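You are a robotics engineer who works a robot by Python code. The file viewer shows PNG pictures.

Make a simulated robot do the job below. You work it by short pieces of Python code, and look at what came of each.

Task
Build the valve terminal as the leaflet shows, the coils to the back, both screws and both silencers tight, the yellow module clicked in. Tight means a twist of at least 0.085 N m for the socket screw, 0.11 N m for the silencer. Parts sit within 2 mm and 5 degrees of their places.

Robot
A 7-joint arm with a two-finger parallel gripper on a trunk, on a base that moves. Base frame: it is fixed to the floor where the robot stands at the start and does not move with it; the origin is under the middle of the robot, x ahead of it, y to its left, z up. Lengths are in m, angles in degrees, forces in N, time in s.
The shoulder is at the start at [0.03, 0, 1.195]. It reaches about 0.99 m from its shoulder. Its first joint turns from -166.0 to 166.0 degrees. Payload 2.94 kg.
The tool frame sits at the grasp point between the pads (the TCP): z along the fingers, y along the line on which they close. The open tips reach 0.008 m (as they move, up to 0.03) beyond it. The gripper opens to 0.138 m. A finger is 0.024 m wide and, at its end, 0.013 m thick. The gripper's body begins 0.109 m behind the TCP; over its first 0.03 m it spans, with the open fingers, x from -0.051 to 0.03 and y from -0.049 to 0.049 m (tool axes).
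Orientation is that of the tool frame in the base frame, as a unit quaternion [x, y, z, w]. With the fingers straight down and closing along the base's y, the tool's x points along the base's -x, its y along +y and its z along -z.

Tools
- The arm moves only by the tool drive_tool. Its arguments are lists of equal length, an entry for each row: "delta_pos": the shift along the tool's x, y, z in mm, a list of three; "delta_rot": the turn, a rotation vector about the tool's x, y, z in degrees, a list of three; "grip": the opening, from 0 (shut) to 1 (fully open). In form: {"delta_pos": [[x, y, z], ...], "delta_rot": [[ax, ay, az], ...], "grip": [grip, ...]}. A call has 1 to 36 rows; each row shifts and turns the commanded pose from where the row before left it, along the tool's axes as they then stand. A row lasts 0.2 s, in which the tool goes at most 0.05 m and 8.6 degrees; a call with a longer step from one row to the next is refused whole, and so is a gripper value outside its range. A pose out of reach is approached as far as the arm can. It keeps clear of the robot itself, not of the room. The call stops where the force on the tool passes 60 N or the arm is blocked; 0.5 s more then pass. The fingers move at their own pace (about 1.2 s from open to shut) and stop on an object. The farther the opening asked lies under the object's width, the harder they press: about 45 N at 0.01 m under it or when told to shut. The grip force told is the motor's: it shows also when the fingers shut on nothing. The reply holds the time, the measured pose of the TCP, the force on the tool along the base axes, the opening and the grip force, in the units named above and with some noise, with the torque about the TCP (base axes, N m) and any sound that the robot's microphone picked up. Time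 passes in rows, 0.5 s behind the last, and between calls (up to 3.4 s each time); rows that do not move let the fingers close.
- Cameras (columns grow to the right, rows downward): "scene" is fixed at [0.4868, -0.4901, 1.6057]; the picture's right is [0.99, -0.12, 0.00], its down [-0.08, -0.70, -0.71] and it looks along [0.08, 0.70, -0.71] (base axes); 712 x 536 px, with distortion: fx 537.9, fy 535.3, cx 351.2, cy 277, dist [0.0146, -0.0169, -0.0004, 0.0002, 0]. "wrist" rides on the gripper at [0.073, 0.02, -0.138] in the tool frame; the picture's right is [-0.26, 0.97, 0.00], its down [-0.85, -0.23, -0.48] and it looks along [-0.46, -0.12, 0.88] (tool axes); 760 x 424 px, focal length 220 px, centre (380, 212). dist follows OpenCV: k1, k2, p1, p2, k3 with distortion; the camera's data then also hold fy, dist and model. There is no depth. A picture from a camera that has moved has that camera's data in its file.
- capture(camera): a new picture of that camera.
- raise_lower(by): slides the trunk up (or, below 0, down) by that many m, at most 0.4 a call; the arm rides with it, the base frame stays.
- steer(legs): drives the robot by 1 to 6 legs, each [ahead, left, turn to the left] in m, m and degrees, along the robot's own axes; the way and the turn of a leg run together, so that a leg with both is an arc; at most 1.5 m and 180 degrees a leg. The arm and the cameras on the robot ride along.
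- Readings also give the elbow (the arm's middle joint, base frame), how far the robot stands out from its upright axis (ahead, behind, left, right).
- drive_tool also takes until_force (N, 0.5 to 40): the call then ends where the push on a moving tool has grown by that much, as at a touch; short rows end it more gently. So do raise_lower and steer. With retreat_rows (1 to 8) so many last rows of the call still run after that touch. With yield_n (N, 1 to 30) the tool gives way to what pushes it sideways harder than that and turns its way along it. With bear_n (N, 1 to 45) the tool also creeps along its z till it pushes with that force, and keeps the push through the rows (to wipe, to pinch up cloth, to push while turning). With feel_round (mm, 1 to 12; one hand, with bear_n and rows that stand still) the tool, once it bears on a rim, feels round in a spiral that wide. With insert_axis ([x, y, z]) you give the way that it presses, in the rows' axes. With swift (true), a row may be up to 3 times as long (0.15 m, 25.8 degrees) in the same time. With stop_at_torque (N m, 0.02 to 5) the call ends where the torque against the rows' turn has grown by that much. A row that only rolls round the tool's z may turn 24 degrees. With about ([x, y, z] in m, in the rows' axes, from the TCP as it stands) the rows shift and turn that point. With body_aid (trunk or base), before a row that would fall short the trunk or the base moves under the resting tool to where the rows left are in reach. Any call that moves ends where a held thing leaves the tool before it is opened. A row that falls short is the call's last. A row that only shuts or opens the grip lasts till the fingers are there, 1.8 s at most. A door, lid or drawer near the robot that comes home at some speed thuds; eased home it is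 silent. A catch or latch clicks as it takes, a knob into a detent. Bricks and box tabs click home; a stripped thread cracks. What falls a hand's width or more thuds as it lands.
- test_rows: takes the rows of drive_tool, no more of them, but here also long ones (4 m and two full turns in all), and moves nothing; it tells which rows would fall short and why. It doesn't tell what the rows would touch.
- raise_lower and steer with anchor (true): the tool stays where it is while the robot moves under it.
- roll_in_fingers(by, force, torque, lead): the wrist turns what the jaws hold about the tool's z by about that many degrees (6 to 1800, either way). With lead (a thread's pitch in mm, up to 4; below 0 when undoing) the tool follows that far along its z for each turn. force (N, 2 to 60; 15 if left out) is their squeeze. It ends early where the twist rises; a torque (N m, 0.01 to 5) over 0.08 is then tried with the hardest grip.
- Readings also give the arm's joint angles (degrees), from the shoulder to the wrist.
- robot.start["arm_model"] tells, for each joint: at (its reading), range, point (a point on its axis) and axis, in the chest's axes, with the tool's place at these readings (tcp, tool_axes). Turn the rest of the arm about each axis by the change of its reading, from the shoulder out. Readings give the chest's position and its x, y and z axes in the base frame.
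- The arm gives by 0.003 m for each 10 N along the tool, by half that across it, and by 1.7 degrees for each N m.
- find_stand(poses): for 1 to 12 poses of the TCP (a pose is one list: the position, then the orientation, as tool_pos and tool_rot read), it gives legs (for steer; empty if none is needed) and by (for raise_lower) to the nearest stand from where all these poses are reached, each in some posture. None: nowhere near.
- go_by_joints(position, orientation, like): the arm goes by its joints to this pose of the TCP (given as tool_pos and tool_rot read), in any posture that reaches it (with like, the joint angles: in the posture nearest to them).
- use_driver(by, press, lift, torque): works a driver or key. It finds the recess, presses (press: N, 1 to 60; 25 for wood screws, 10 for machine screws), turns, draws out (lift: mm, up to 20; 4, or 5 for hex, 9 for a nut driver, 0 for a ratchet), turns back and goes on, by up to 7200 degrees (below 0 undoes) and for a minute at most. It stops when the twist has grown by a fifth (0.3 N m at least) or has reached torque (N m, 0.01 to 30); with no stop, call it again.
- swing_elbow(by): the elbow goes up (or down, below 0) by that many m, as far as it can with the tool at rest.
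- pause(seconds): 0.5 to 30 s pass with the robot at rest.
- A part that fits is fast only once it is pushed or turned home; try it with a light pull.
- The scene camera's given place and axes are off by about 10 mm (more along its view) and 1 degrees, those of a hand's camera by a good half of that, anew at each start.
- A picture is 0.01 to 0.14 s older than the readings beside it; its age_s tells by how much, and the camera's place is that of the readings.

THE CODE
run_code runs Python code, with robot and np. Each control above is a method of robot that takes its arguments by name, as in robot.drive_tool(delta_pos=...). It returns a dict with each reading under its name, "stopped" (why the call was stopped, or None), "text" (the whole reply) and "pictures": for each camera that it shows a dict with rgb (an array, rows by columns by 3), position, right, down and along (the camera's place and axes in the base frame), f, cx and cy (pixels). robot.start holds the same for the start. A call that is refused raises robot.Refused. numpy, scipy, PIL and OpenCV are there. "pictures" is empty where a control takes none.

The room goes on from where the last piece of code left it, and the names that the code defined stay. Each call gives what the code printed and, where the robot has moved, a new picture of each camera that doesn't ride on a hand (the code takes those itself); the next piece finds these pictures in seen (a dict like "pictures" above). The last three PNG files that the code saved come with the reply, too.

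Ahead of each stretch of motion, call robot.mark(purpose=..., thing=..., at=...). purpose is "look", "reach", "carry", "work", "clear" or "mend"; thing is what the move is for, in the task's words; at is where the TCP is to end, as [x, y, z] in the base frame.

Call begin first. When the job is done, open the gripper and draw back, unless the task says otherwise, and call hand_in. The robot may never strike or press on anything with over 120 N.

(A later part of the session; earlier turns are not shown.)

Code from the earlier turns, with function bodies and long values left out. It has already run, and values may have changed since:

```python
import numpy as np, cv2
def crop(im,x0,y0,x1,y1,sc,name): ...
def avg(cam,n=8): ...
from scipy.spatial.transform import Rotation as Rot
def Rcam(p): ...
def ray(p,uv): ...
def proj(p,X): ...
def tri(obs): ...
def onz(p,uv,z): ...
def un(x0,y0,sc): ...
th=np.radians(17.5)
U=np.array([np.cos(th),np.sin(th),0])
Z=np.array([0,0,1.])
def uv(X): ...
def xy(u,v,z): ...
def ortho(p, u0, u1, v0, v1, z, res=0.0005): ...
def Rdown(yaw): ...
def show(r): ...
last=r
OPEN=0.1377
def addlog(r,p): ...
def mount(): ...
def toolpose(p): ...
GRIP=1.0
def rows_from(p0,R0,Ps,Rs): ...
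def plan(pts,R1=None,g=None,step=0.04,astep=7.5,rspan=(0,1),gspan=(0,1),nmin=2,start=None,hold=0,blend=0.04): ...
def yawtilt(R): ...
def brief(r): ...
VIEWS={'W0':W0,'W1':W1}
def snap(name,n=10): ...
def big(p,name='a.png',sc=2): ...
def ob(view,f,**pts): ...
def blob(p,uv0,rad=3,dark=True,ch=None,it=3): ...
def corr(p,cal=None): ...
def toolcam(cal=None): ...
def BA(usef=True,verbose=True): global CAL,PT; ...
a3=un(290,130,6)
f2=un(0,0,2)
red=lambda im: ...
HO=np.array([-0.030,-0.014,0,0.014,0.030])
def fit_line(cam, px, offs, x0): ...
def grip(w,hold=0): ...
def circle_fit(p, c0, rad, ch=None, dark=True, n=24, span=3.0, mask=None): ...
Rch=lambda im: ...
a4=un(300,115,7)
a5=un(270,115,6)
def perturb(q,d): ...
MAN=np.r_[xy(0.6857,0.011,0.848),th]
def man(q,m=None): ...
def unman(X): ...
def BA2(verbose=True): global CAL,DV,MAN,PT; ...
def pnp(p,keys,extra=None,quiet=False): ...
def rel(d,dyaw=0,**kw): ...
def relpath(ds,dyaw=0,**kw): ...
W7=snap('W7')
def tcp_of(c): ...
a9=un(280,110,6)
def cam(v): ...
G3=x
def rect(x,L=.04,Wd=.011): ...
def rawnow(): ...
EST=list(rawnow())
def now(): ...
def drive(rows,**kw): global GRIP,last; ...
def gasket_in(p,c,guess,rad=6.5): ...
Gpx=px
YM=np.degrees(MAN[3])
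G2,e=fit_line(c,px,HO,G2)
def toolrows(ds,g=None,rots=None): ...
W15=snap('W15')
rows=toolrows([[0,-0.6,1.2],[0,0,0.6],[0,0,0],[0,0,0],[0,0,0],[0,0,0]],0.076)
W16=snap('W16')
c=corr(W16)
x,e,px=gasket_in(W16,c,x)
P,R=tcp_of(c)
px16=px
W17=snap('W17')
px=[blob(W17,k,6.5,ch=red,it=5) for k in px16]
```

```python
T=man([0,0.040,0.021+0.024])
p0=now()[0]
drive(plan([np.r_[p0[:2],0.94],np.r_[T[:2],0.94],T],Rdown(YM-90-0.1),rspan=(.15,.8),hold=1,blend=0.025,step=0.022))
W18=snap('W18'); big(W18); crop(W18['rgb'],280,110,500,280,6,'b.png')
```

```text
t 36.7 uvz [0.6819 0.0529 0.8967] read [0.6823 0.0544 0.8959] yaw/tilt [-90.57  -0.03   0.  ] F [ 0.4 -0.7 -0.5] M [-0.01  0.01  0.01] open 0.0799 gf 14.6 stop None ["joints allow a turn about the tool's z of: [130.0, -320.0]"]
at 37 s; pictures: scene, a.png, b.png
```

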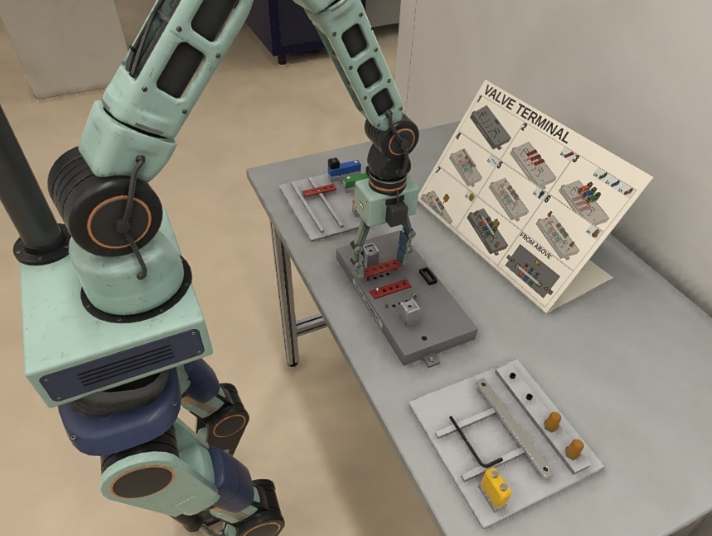

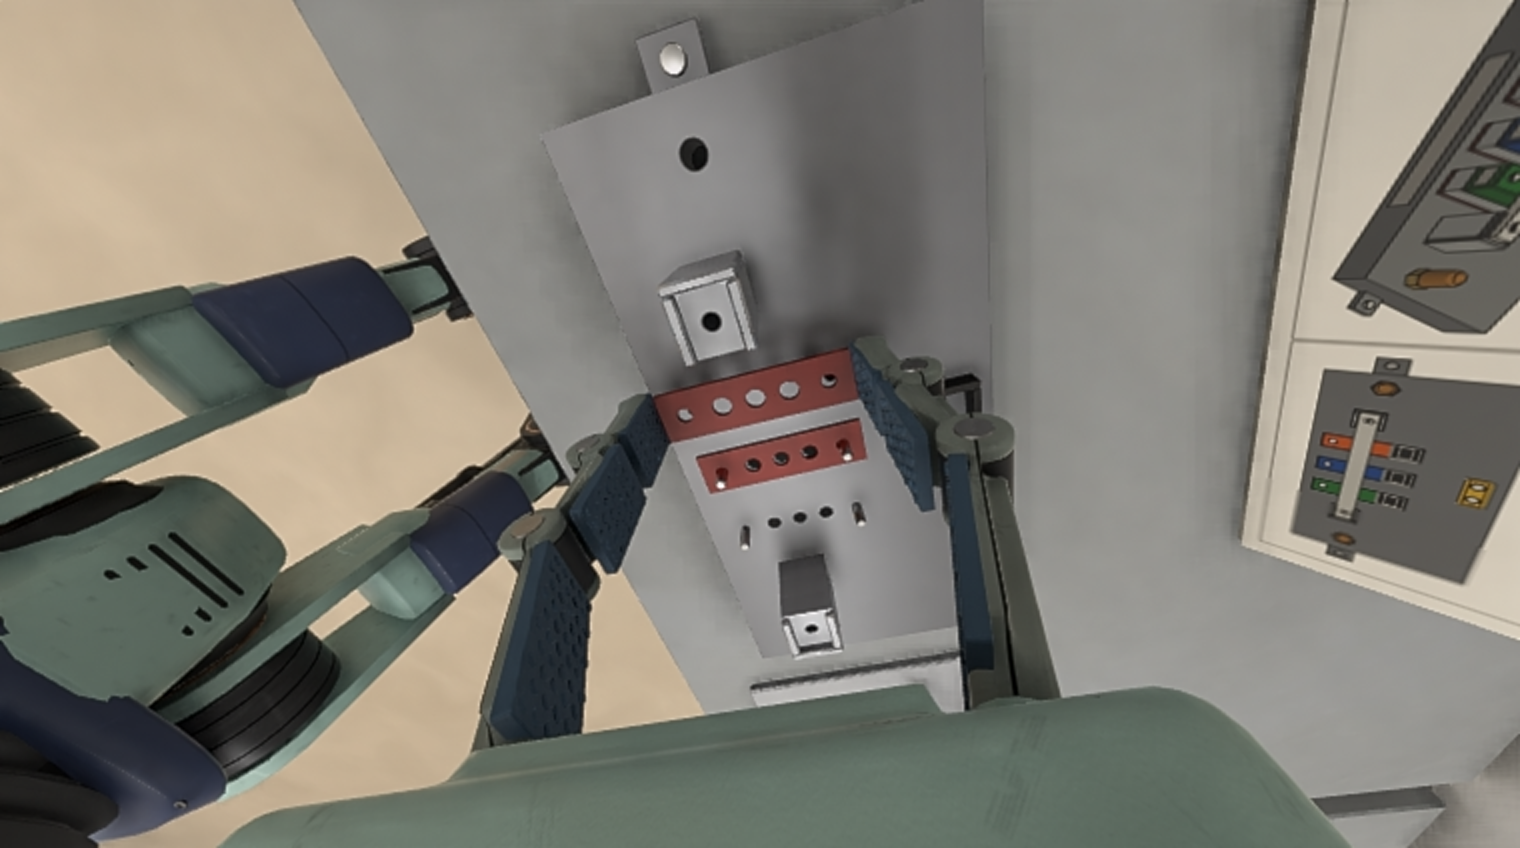

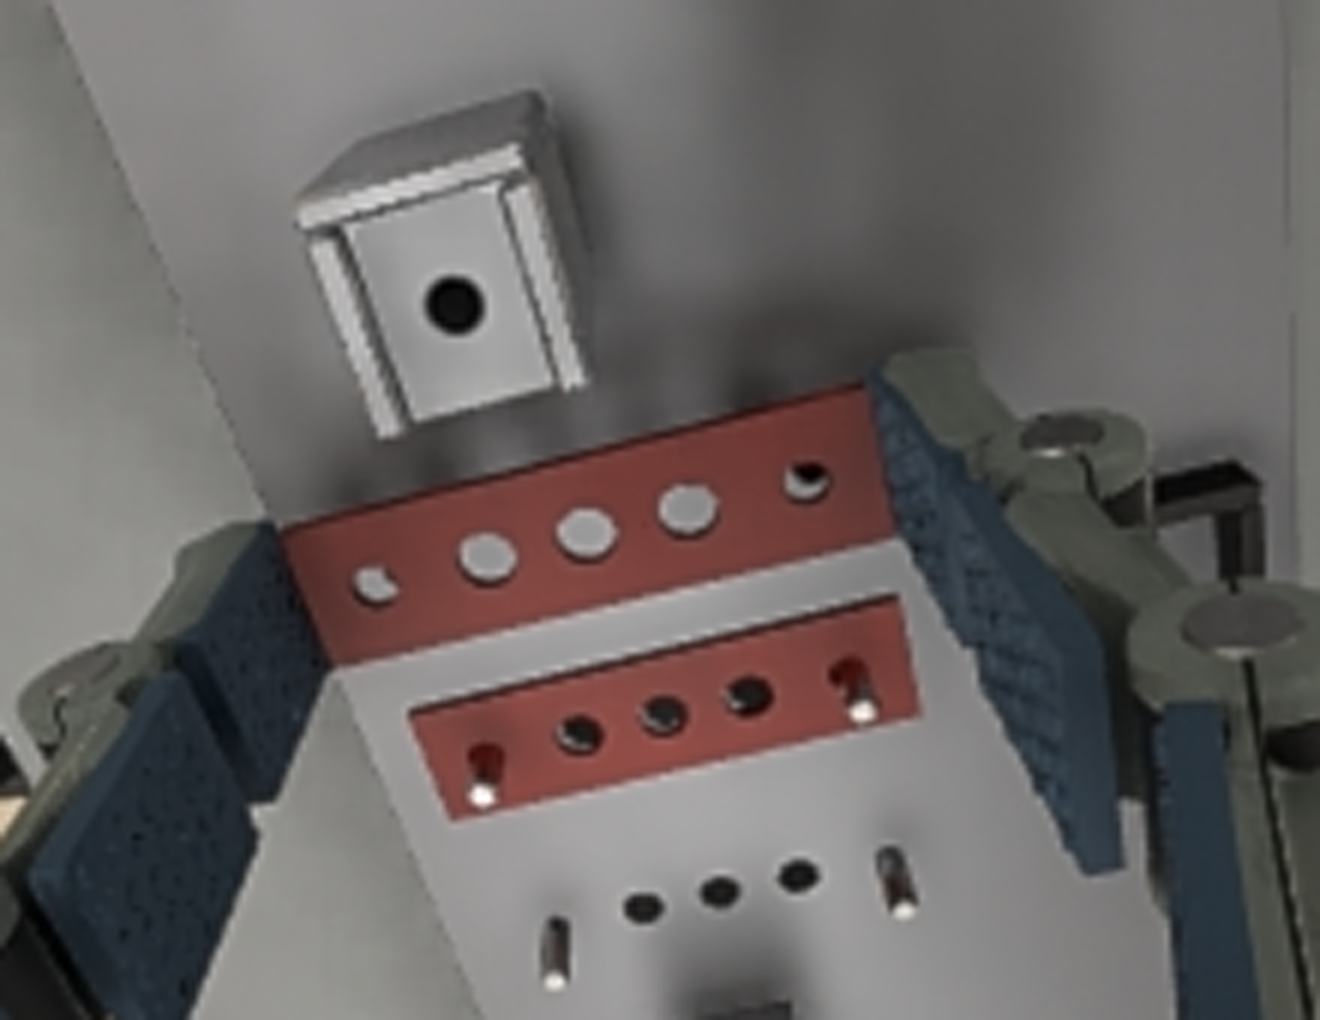

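```python
c=pnp(W18,['p3a','p3b','p3c','postL','postR','silL'],extra=[(man([-.05,.15,0]),f2(540,134),.4)])
x,e=fit_line(c,px16,HO,np.r_[man([0,.04,.02]),th]); print(unman(x[:3])*1e3,np.degrees(x[3]-MAN[3]),e)
px=[blob(W18,k,6.5,ch=red,it=5) for k in px16]
x,e=fit_line(c,px,HO,np.r_[man([0,.04,.02]),th]); print(unman(x[:3])*1e3,np.degrees(x[3]-MAN[3]),e)
P,R=tcp_of(c); print('TCP',unman(P)*1e3,yawtilt(R))
print('tip reach at 22', unman(tcp_of(pnp(W7,['p1a','p1b','p3a','postL','postR','silL']))[0])*1e3)
for q in [(482,796),(863,709),(555,982),(904,910)]: print('pin top',unman(onz(c,a9(*q),MAN[2]+0.014))*1e3)
for q in [(408,716),(899,597),(452,823),(921,714)]: print('g1 corner',unman(onz(c,a9(*q),MAN[2]+0.002))*1e3)
for q in [(280,533),(868,385),(333,668),(897,539)]: print('g2 corner',unman(onz(c,a9(*q),x[2]+0.001))*1e3)
tc=toolcam()
for o,l,r_ in [(0.0799,f2(527,524),f2(974,428)),(0.0221,a5(300,801),a5(901,666))]:
    print(o,[((lambda oo,dd:(oo+dd*(0.013-oo[0])/dd[0])*1e3)(*ray(tc,q))).round(1) for q in (l,r_)])
```

```text
pnp d [-0.48  1.69 -0.4 ] [0.18 0.05 0.11] res [0.04 0.05 0.05 0.03 0.11 0.05 0.72]
[-1.3594 42.5102 21.5908] 0.013201972188547535 0.09074751762088486
[-1.3205 42.7277 22.0947] -0.3836376710832056 0.12096758613763796
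TCP [-1.5848 42.3738 45.5409] [-90.4594  -0.0857   0.1809]
pnp d [ 0.47  0.18 -0.47] [ 0.23  0.08 -0.01] res [0.13 0.12 0.05 0.17 0.14 0.21]
tip reach at 22 [ 1.6704  0.0083 29.2183]
pin top [-30.1089   0.1927  14.    ]
pin top [30.1167  0.6449 14.    ]
pin top [-29.8478 -39.9922  14.    ]
pin top [ 29.9447 -39.6308  14.    ]
g1 corner [-40.4991  10.3652   2.    ]
g1 corner [39.6217 11.2954  2.    ]
g1 corner [-40.3415 -11.8884   2.    ]
g1 corner [ 39.6686 -10.7396   2.    ]
g2 corner [-40.3167  53.9838  23.0947]
g2 corner [38.3982 53.8689 23.0947]
g2 corner [-40.8826  32.6403  23.0947]
g2 corner [38.5151 31.8793 23.0947]
0.0799 [array([ 13. , -56.3, -48.8]), array([ 13. ,  55.7, -50. ])]
0.0221 [array([ 13. , -25.4, -47.8]), array([ 13. ,  25.6, -47.6])]
at 37 s; pictures: none, as the robot has not moved
```

```python
drive(rel([1.2,-2.6,-4.5],0.1,step=0.004,hold=1))
def held_gasket(name,keys,pxs,station):
    p=snap(name); c=pnp(p,keys)
    x,e=fit_line(c,pxs,HO,np.r_[man([0,station,.02]),th]); d=(unman(x[:3])-[0,station,0])*1e3; a=np.degrees(x[3]-MAN[3]); print('offset',d,a)
    crop(p['rgb'],280,110,500,280,6,'b.png'); return d,a
K=['p3a','p3b','p3c','postL','postR','silL']
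d,a=held_gasket('W19',K,px16,0.04)
if np.hypot(*d[:2])<1.2:
    drive(relpath([[-d[0],-d[1],-1.5],[-d[0],-d[1],-d[2]+1.6]],-a,step=0.003,rspan=(0,.2),blend=0.001),until_force=3)
    d,a=held_gasket('W20',K,px16,0.04)
```

```text
t 37.4 uvz [0.6824 0.0519 0.892 ] read [0.6816 0.0523 0.8909] yaw/tilt [-90.55  -0.07   0.07] F [ 0.2 -0.8 -0.1] M [0.03 0.   0.02] open 0.0799 gf 14.8 stop None ["joints allow a turn about the tool's z of: [130.0, -320.0]"]
pnp d [-0.32  0.57 -0.52] [0.1  0.03 0.08] res [0.08 0.03 0.13 0.01 0.1  0.03]
offset [-0.6619  0.2622 16.8911] 0.004399128567678777
t 39.7 uvz [0.6839 0.0514 0.8778] read [0.6844 0.0514 0.8761] yaw/tilt [-90.56  -0.02   0.12] F [ 0.2 -0.2  0.1] M [0.03 0.02 0.  ] open 0.0799 gf 15.2 stop stopped in row 8: the force on the tool changed by as much as was asked; the commanded pose now lies on the row's line, as far along as the tool got ["joints allow a turn about the tool's z of: [130.0, -320.0]", "stopped in row 8: the force on the tool changed by as much as was asked; the commanded pose now lies on the row's line, as far along as the tool got"]
pnp d [-0.68  0.98 -0.14] [0.06 0.04 0.1 ] res [0.07 0.05 0.12 0.02 0.2  0.03]
offset [0.492  0.0357 3.0235] -0.00269322136027616
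at 40 s; pictures: scene, b.png
```

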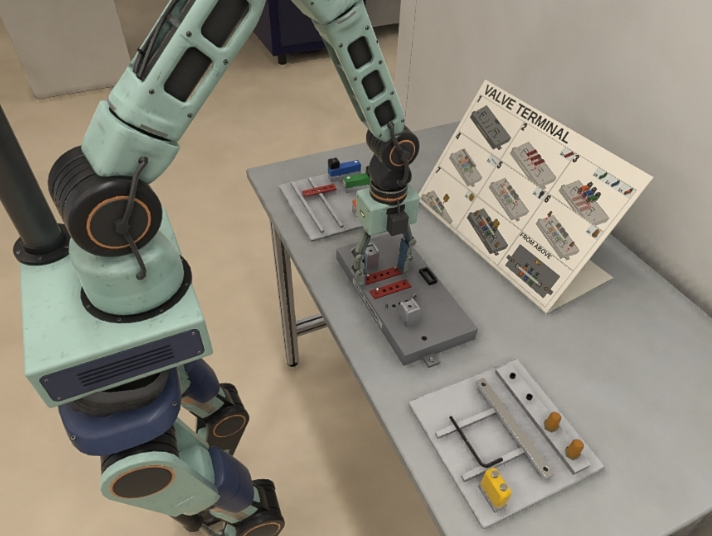

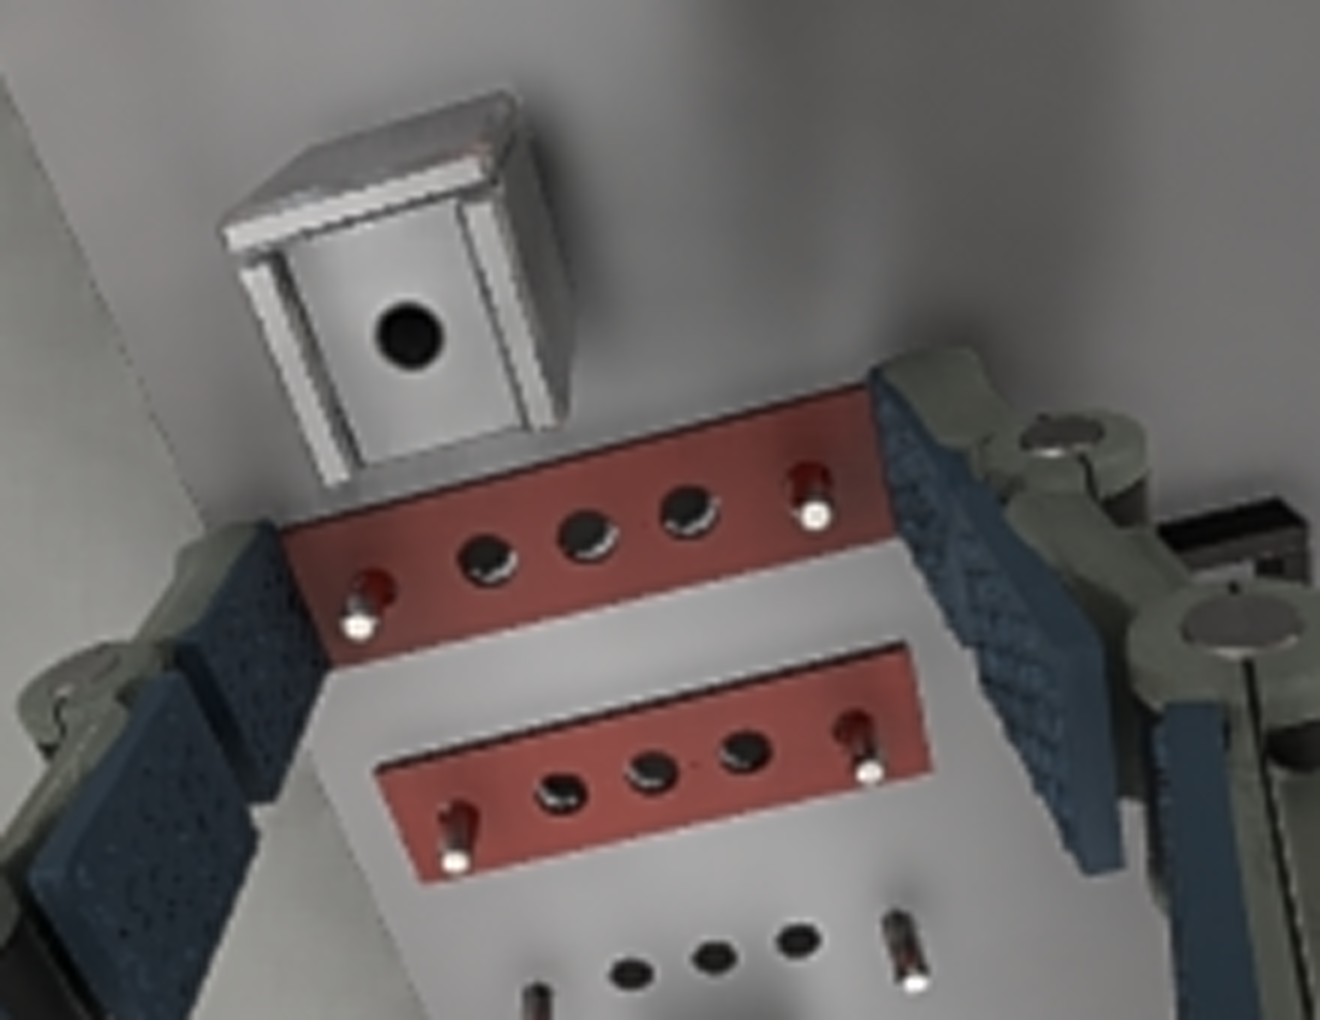

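```python
c3_=cam('W3'); c9=cam('W9')
print('blue bottom front right',uv(onz(c3_,f2(1046,414),0.830)),'front left',uv(onz(c3_,f2(1094,407),0.830)),'top back',uv(onz(c3_,f2(1072,572),0.864)),uv(onz(c3_,f2(1113,568),0.864)),uv(onz(c9,f2(880,62),0.864)))
print('green bottom front',uv(onz(c3_,a3(1067,607),0.830)),uv(onz(c3_,a3(1192,592),0.830)),'top',uv(onz(c9,f2(717,209),0.864)),uv(onz(c9,f2(722,270),0.864)))
c20=pnp(VIEWS['W20'],K)
for q in [(360,466),(527,428),(290,250),(458,205)]: print('pocket floor',unman(onz(c20,a9(*q),MAN[2]+0.0365))*1e3)
for q in [(328,486),(352,480),(530,434),(556,428),(228,248),(490,180)]: print('rim',unman(onz(c20,a9(*q),MAN[2]+0.042))*1e3)
c5=cam('W5')
for q in [(187,421),(250,552),(1100,183),(1108,352)]: print('post foot',unman(onz(c5,a5(*q),MAN[2]))*1e3)
tc=toolcam()
def onx(q,x0): oo,dd=ray(tc,q); return ((oo+dd*(x0-oo[0])/dd[0])*1e3).round(1)
print([onx(a4(*q),0.013) for q in [(255,665),(760,545),(178,705),(857,545)]])
print('rails',[uv(onz(c9,f2(*q),0.838)) for q in [(556,196),(573,194),(583,256),(598,254)]])
```

```text
blue bottom front right [0.7274 0.4123 0.83  ] front left [0.7296 0.4354 0.83  ] top back [0.8039 0.4089 0.864 ] [0.8065 0.4292 0.864 ] [0.8068 0.409  0.864 ]
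green bottom front [0.7419 0.3557 0.83  ] [0.7446 0.3775 0.83  ] top [0.746  0.3771 0.864 ] [0.7431 0.3561 0.864 ]
pnp d [-0.68  0.98 -0.14] [0.06 0.04 0.1 ] res [0.07 0.05 0.12 0.02 0.2  0.03]
pocket floor [-15.4149  68.3314  36.5   ]
pocket floor [ 2.4243 67.806  36.5   ]
pocket floor [-14.2576  90.8354  36.5   ]
pocket floor [ 2.5138 90.6266 36.5   ]
rim [-17.5917  68.9795  42.    ]
rim [-15.0598  68.9626  42.    ]
rim [ 3.3933 68.9874 42.    ]
rim [ 6.0132 68.9201 42.    ]
rim [-18.0673  93.3307  42.    ]
rim [ 6.7974 92.803  42.    ]
post foot [-18.0388 -68.1138   0.    ]
post foot [  4.8836 -67.6545   0.    ]
post foot [-18.1727  68.7138   0.    ]
post foot [ 6.4967 67.3253  0.    ]
[array([ 13. , -24.4,  -6.5]), array([13. , 24.6, -7.1]), array([ 13. , -31.1, -11.2]), array([ 13. ,  32.7, -12. ])]
rails [array([0.6794, 0.3933, 0.838 ]), array([0.6865, 0.3928, 0.838 ]), array([0.6818, 0.3692, 0.838 ]), array([0.6885, 0.3688, 0.838 ])]
at 40 s; pictures: none, as the robot has not moved
```

```python
robot.mark(purpose='clear',thing='second gasket',at=list(now()[0]))
drive(toolrows([[0,0,0]],0.087))
h=G3[3]; T=G3[:3]+0.024*np.array([np.cos(h),np.sin(h),0])+0.024*Z
robot.mark(purpose='reach',thing='third gasket',at=list(T))
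p0=now()[0]
H_=T-0.003*U
rows=plan([np.r_[p0[:2],0.96],np.r_[H_[:2],0.96],H_+0.035*Z],Rdown(np.degrees(h)),g=0.033,rspan=(.13,.87),gspan=(.13,.8),hold=1,blend=0.03)
drive(rows); W21=snap('W21'); crop(W21['rgb'],280,110,500,280,6,'b.png')
c=corr(W21); x,e,px=gasket_in(W21,c,G3); P,R=tcp_of(c)
print('g3',uv(x[:3]),np.degrees(x[3]-th),e,'in tool',R.inv().apply(x[:3]-P)*1e3, 'est',yawtilt(EST[1]))
```

```text
t 40.2 uvz [0.6839 0.0514 0.8777] read [0.6844 0.0514 0.8761] yaw/tilt [-90.56  -0.02   0.12] F [-0.4  0.5 -0.7] M [-0.04  0.02  0.02] open 0.0868 gf 0.1 stop None ['mean force: [-0.01, 0.0, 0.0]', "joints allow a turn about the tool's z of: [130.0, -320.0]"]
t 44.3 uvz [0.7062 0.3821 0.898 ] read [0.7055 0.3803 0.8979] yaw/tilt [-1.49 -0.13 -0.21] F [-0.5 -0.5 -0.6] M [-0.03 -0.   -0.01] open 0.0327 gf 0.3 stop None ["joints allow a turn about the tool's z of: [160.0, -250.0]"]
g3 [0.6851 0.3814 0.8392] -1.5166731903325255 0.07013934602752929 in tool [20.9723 -0.9695 58.8942] est [-1.6787 -0.038  -0.0643]
at 44 s; pictures: scene, b.png
```

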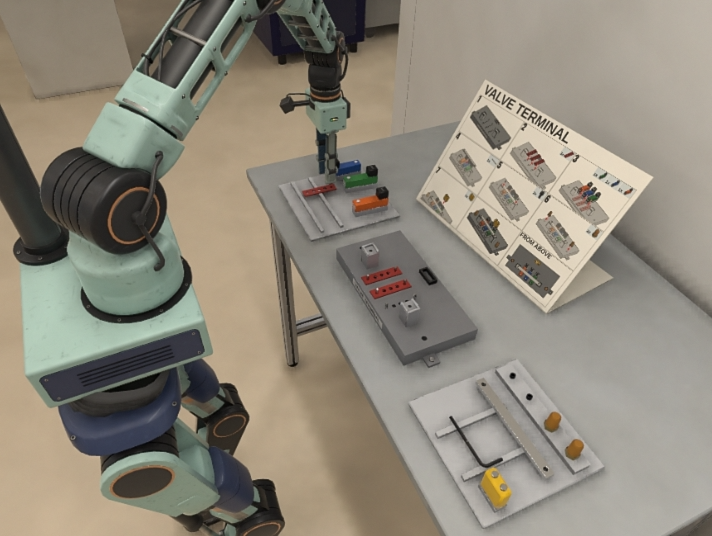

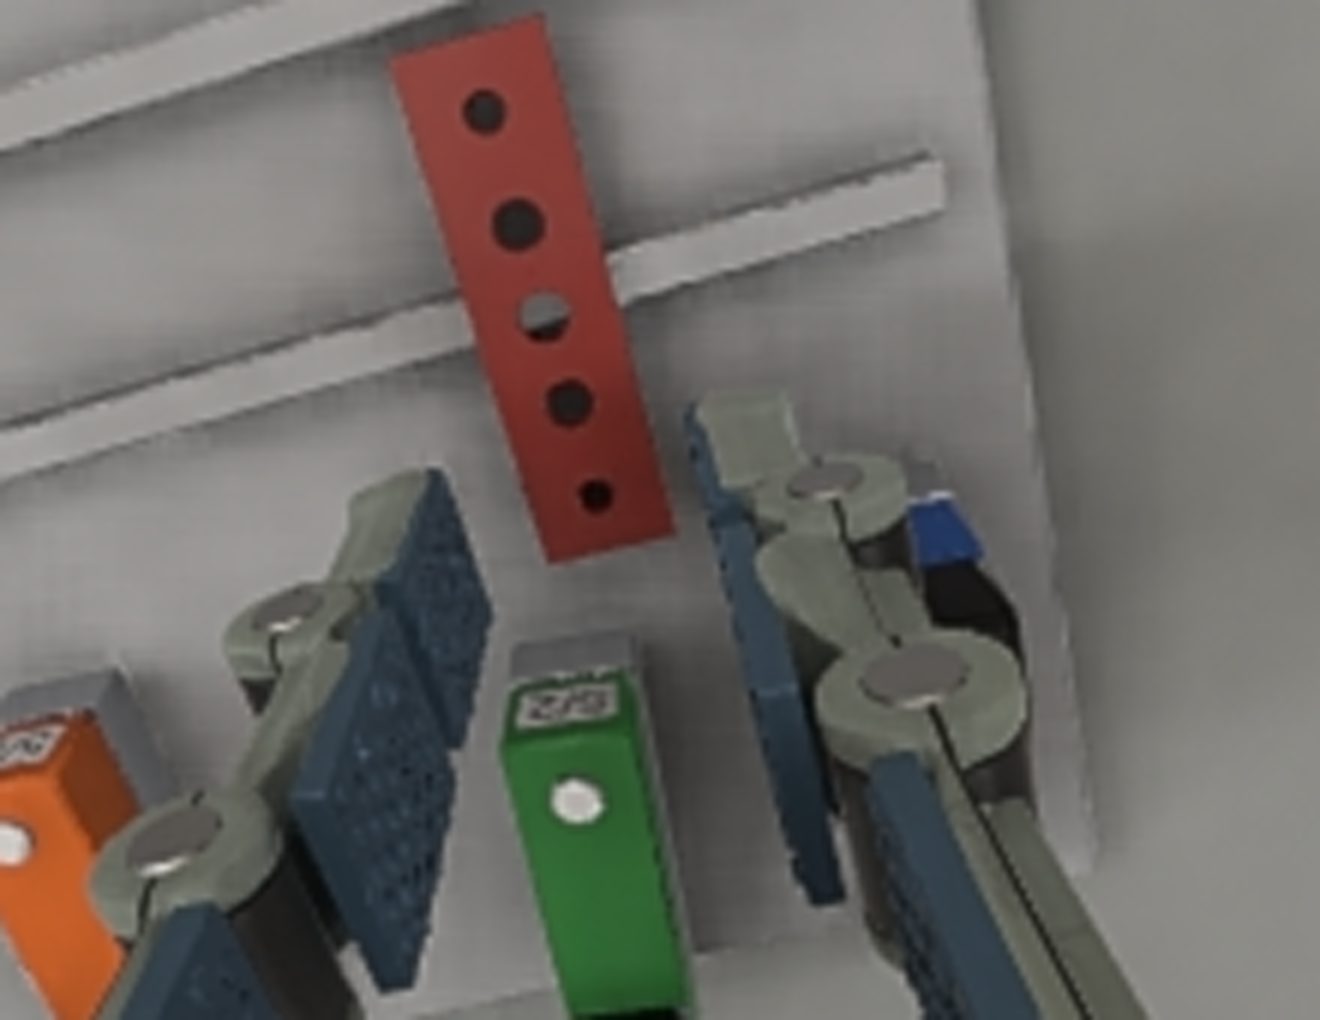

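```python
def toolmove(ds,dyaw=0,**kw):
    p0,R0=now(); return plan([p0+R0.apply(np.array(d)*1e-3) for d in ds],Rot.from_euler('z',dyaw,degrees=True)*R0,start=(p0,R0),**kw)
drive(toolmove([[-3,-1.2,35.4]],step=0.015))
grip(0.017)
W22=snap('W22'); crop(W22['rgb'],280,90,500,260,6,'b.png')
c=corr(W22); x,e,px=gasket_in(W22,c,x); P,R=tcp_of(c); px22=px
print('g3',uv(x[:3]),np.degrees(x[3]-th),e,'in tool',R.inv().apply(x[:3]-P)*1e3)
px22b=[circle_fit(W22,q,4.6,Rch)[0] for q in px]
for q in (px22,px22b):
    x,e=fit_line(toolcam(),q,HO,[0.02,0,.025,np.pi]); print('in tool',x[:3]*1e3,np.degrees(x[3]),e)
```

```text
t 45.5 uvz [0.7096 0.3795 0.8624] read [0.7083 0.3791 0.8611] yaw/tilt [-1.55 -0.09 -0.24] F [0.4 0.4 0. ] M [-0.02 -0.02 -0.01] open 0.0327 gf 0.1 stop None ["joints allow a turn about the tool's z of: [160.0, -250.0]"]
t 46.3 uvz [0.7095 0.3794 0.8623] read [0.7082 0.379  0.861 ] yaw/tilt [-1.54 -0.09 -0.24] F [ 0.2  0.3 -2.1] M [-0.03  0.02  0.02] open 0.0219 gf 20.1 stop None ['mean force: [0.12, -0.14, 0.04]', "joints allow a turn about the tool's z of: [160.0, -250.0]"]
g3 [0.6854 0.38   0.8391] -0.9887742410850223 0.12463992057570698 in tool [24.0859  0.0103 23.2312]
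in tool [24.1003  0.0189 23.169 ] 179.4564745680315 0.12441429909481543
in tool [23.9924 -0.1498 23.3221] 179.57584540468727 0.1161456341714861
at 46 s; pictures: scene, b.png
```

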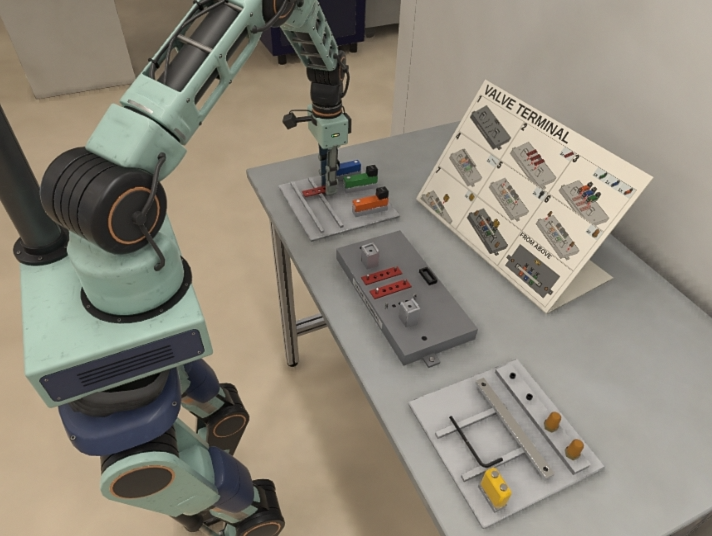

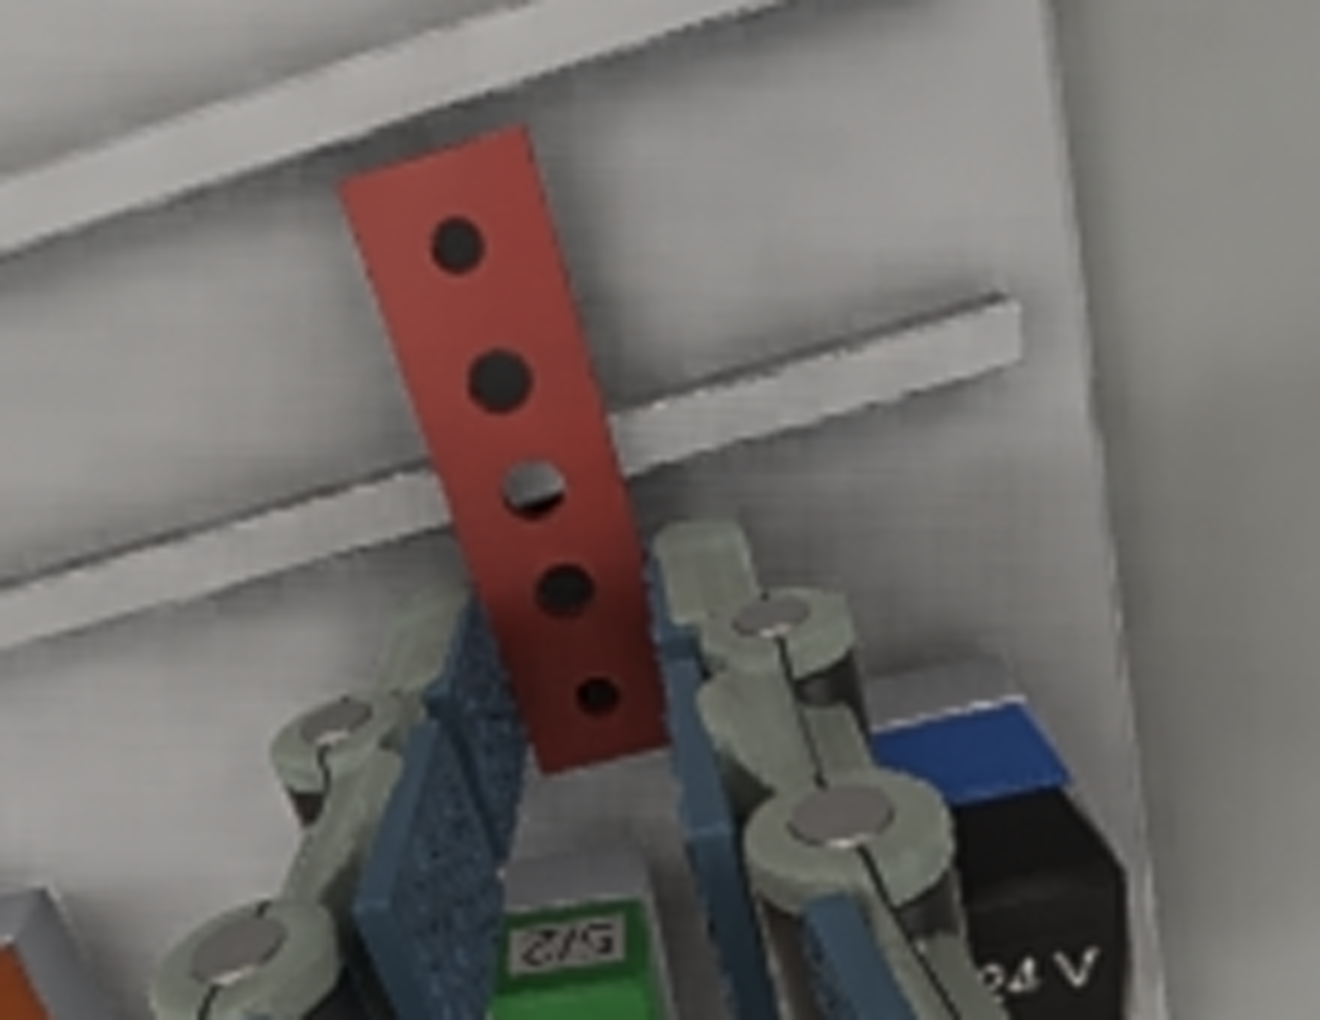

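```python
T=man([0.024,-0.040,0.021+0.0232])
robot.mark(purpose='carry',thing='third gasket',at=list(man([0.024,-0.04,0.03])))
p0=now()[0]
drive(plan([np.r_[p0[:2],0.95]-0.004*U,np.r_[T[:2],0.95],T],Rdown(YM-0.45),hold=1,blend=0.03))
W23=snap('W23'); big(W23)
px22m=(np.array(px22)+px22b)/2
print(np.array([blob(W23,k,6.5,ch=red,it=5) for k in px22])-px22)
d,a=held_gasket('W23',['postL','postR','silR'],px22m,-0.04)
```

```text
t 49.9 uvz [ 0.7056 -0.0276  0.8931] read [ 0.7048 -0.0297  0.8921] yaw/tilt [-1.01 -0.11 -0.27] F [-0.6 -0.   1. ] M [-0.02 -0.    0.02] open 0.0219 gf 19.7 stop None ["joints allow a turn about the tool's z of: [230.0, -220.0]"]
[[ 0.0018 -0.0257]
 [-0.1019  0.1592]
 [ 0.1277  0.3252]
 [-0.082  -0.1108]
 [-0.3097  0.3248]]
pnp d [-0.36  0.51  0.66] [-0.01 -0.02  0.04] res [0.01 0.04 0.05]
offset [-1.3342  0.5937 19.8885] -0.1471450452549637
at 50 s; pictures: scene, a.png, b.png
```

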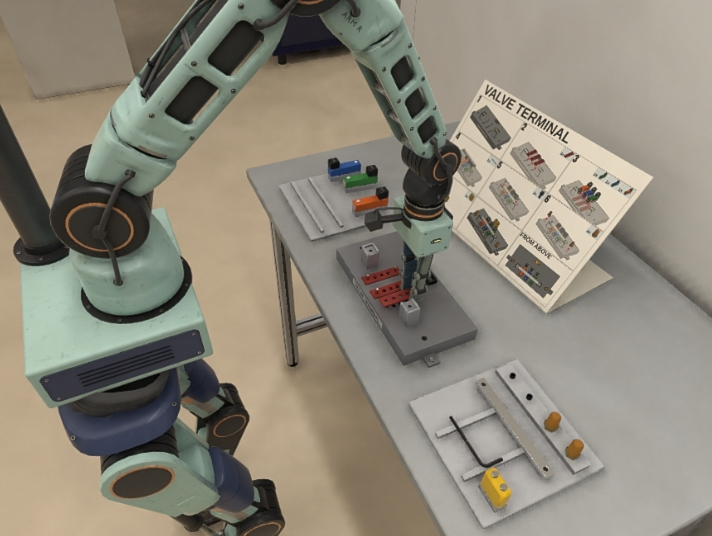

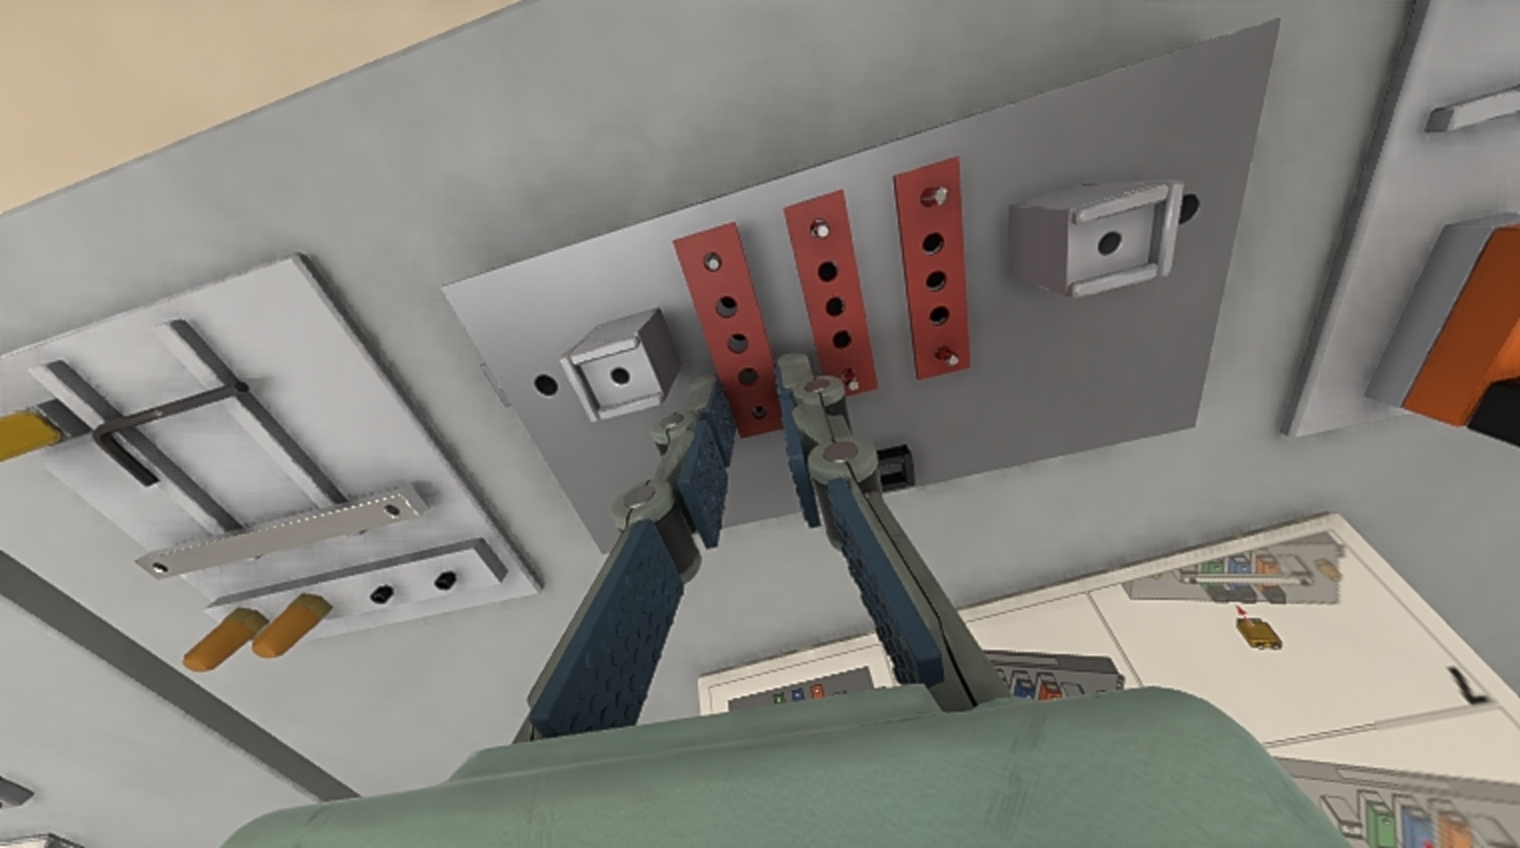

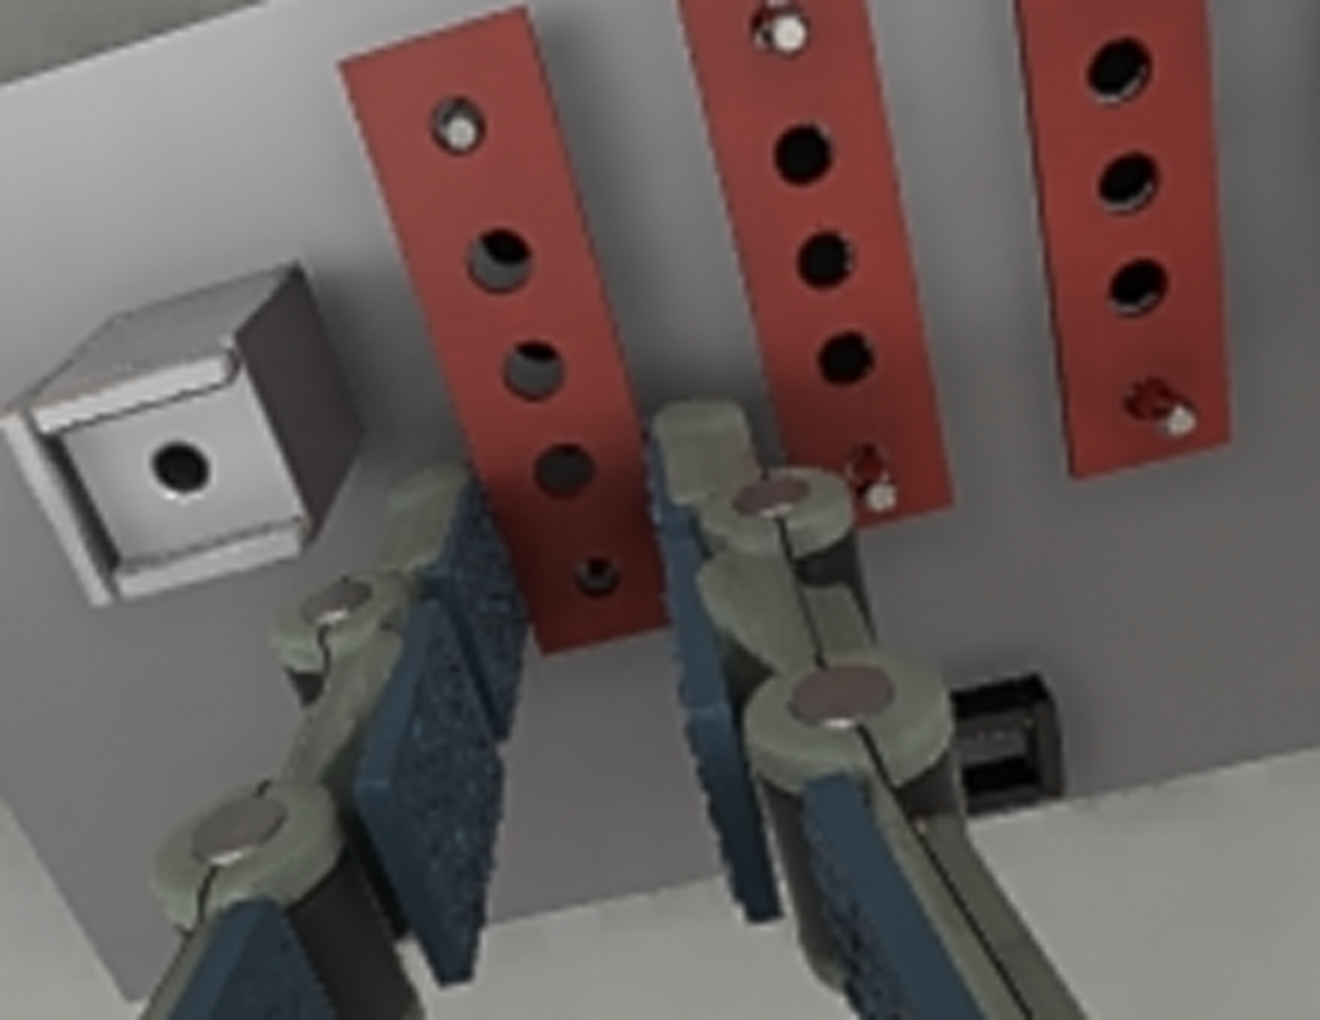

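```python
p=VIEWS['W23']
ex=[(man([-.03,0,.014]),a9(789,33),.25),(man([.03,0,.014]),a9(880,497),.25),(man([.03,.04,.014]),a9(1181,421),.25),(man([-.05,-.15,0]),f2(442,288),.4),(man([-.05,.15,0]),f2(1280,17),.4),(man([.1,.15,0]),f2(1195,427),.4)]
c=pnp(p,['postL','postR','silR'],ex); c23=c
x,e=fit_line(c,px22m,HO,np.r_[man([0,-.04,.02]),th]); d=(unman(x[:3])-[0,-.04,0])*1e3; a=np.degrees(x[3]-MAN[3]); print(d,a)
rows=relpath([[-d[0],-d[1],-1.5],[-d[0],-d[1],-d[2]+7]],-a,step=0.003,rspan=(0,.2),blend=0.001)
drive(rows,until_force=3)
d,a=held_gasket('W24',['postL','postR'],px22m,-0.04)
```

```text
pnp d [-0.13  0.29  0.79] [0.06 0.08 0.05] res [0.1  0.09 0.15 0.11 0.13 0.09 1.93 1.09 0.4 ]
[-1.3654  0.5497 19.8397] -0.1242396357218956
t 51.6 uvz [ 0.7061 -0.0277  0.8811] read [ 0.7065 -0.0286  0.8807] yaw/tilt [-0.58  0.04  0.01] F [-0.4  0.4  0.1] M [ 0.01  0.04 -0.02] open 0.0219 gf 19.9 stop None ["joints allow a turn about the tool's z of: [230.0, -220.0]"]
pnp d [0.35 0.29 0.1 ] [ 0.04 -0.02 -0.06] res [0.01 0.01]
offset [-0.127   0.2222  7.3515] 0.16580209656802924
at 52 s; pictures: scene, b.png
```

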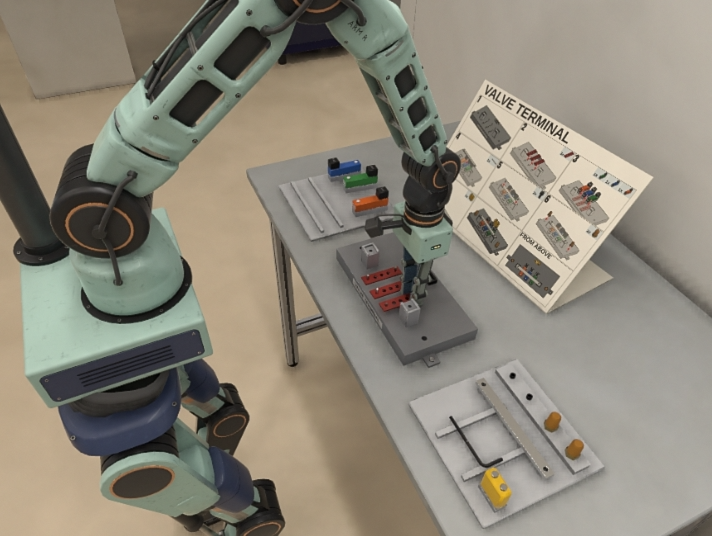

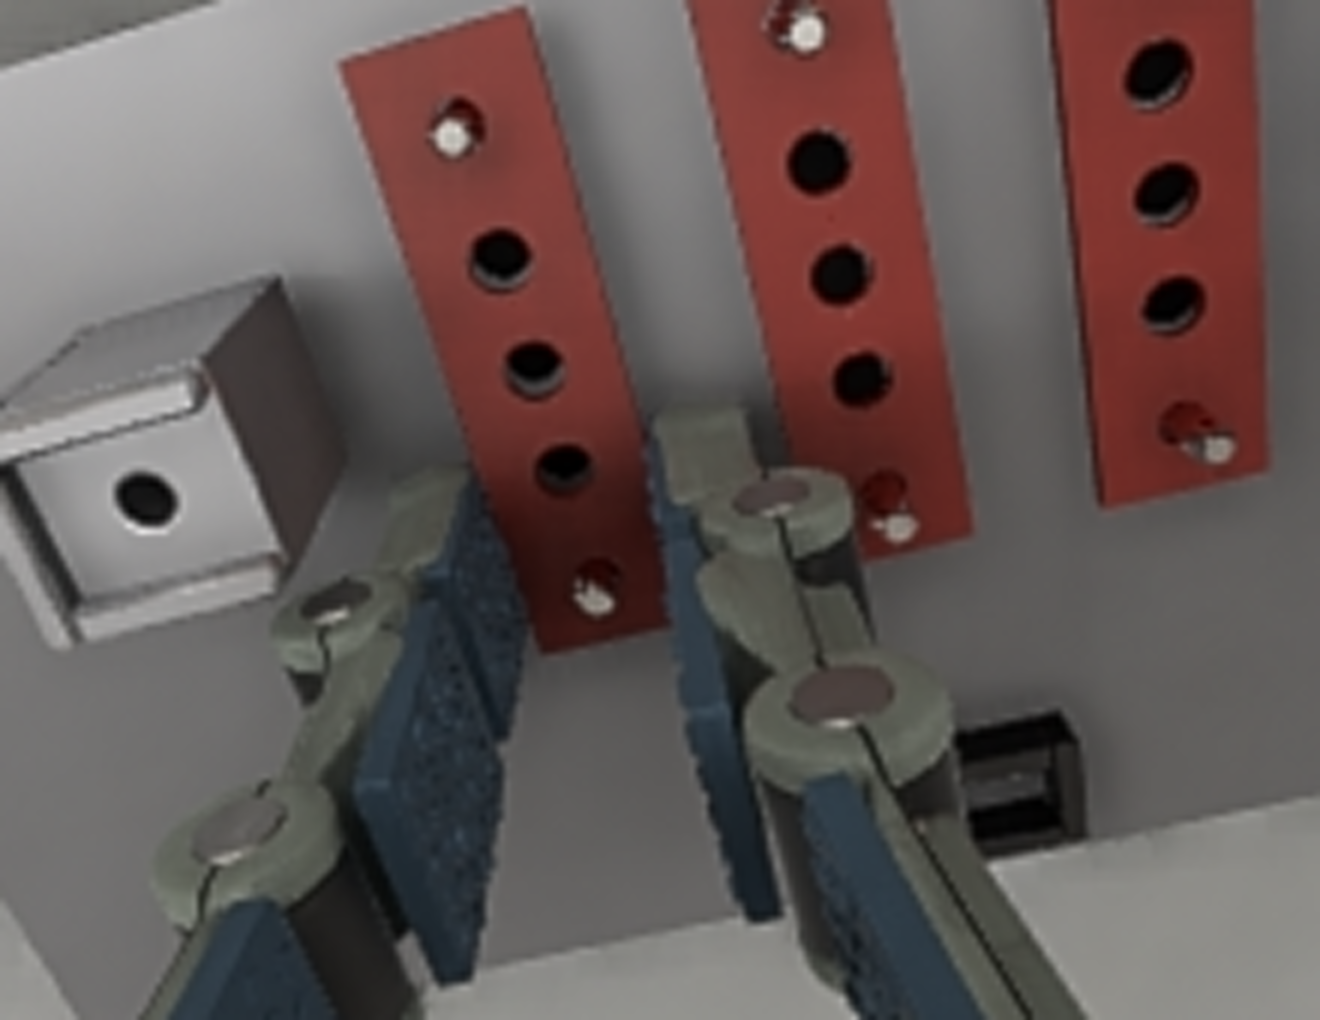

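```python
robot.mark(purpose='clear',thing='third gasket',at=list(now()[0]))
drive(toolrows([[0,0,0]],0.028))
W25=snap('W25'); crop(W25['rgb'],290,60,520,240,5,'c.png')
def dirv(h): return np.array([np.cos(h),np.sin(h),0])
h=th+np.radians(-7.5); T=PT['grBtn']+0.032*dirv(h); T[2]=0.869
robot.mark(purpose='reach',thing='green valve',at=list(T))
p0=now()[0]
rows=plan([np.r_[p0[:2],0.965],np.r_[T[:2],0.965],T+0.05*Z],Rdown(np.degrees(h)-90),g=0.094,rspan=(.13,.9),gspan=(.13,.8),hold=1,blend=0.03)
drive(rows); W26=snap('W26'); crop(W26['rgb'],280,70,500,280,6,'b.png')
```

```text
t 52.2 uvz [ 0.7061 -0.0277  0.8811] read [ 0.7065 -0.0286  0.8807] yaw/tilt [-0.58  0.04  0.01] F [-0.   0.6  0.4] M [-0.01  0.04 -0.02] open 0.0281 gf 0.0 stop None ['mean force: [0.05, 0.01, 0.16]', "joints allow a turn about the tool's z of: [230.0, -220.0]"]
t 56.7 uvz [0.7839 0.357  0.9199] read [0.7838 0.3592 0.9186] yaw/tilt [-97.53   0.01  -0.08] F [ 0.1  0.5 -0.1] M [-0.   -0.04  0.01] open 0.092 gf 0.0 stop None ["joints allow a turn about the tool's z of: [60.0, -330.0]"]
at 57 s; pictures: scene, c.png, b.png
```

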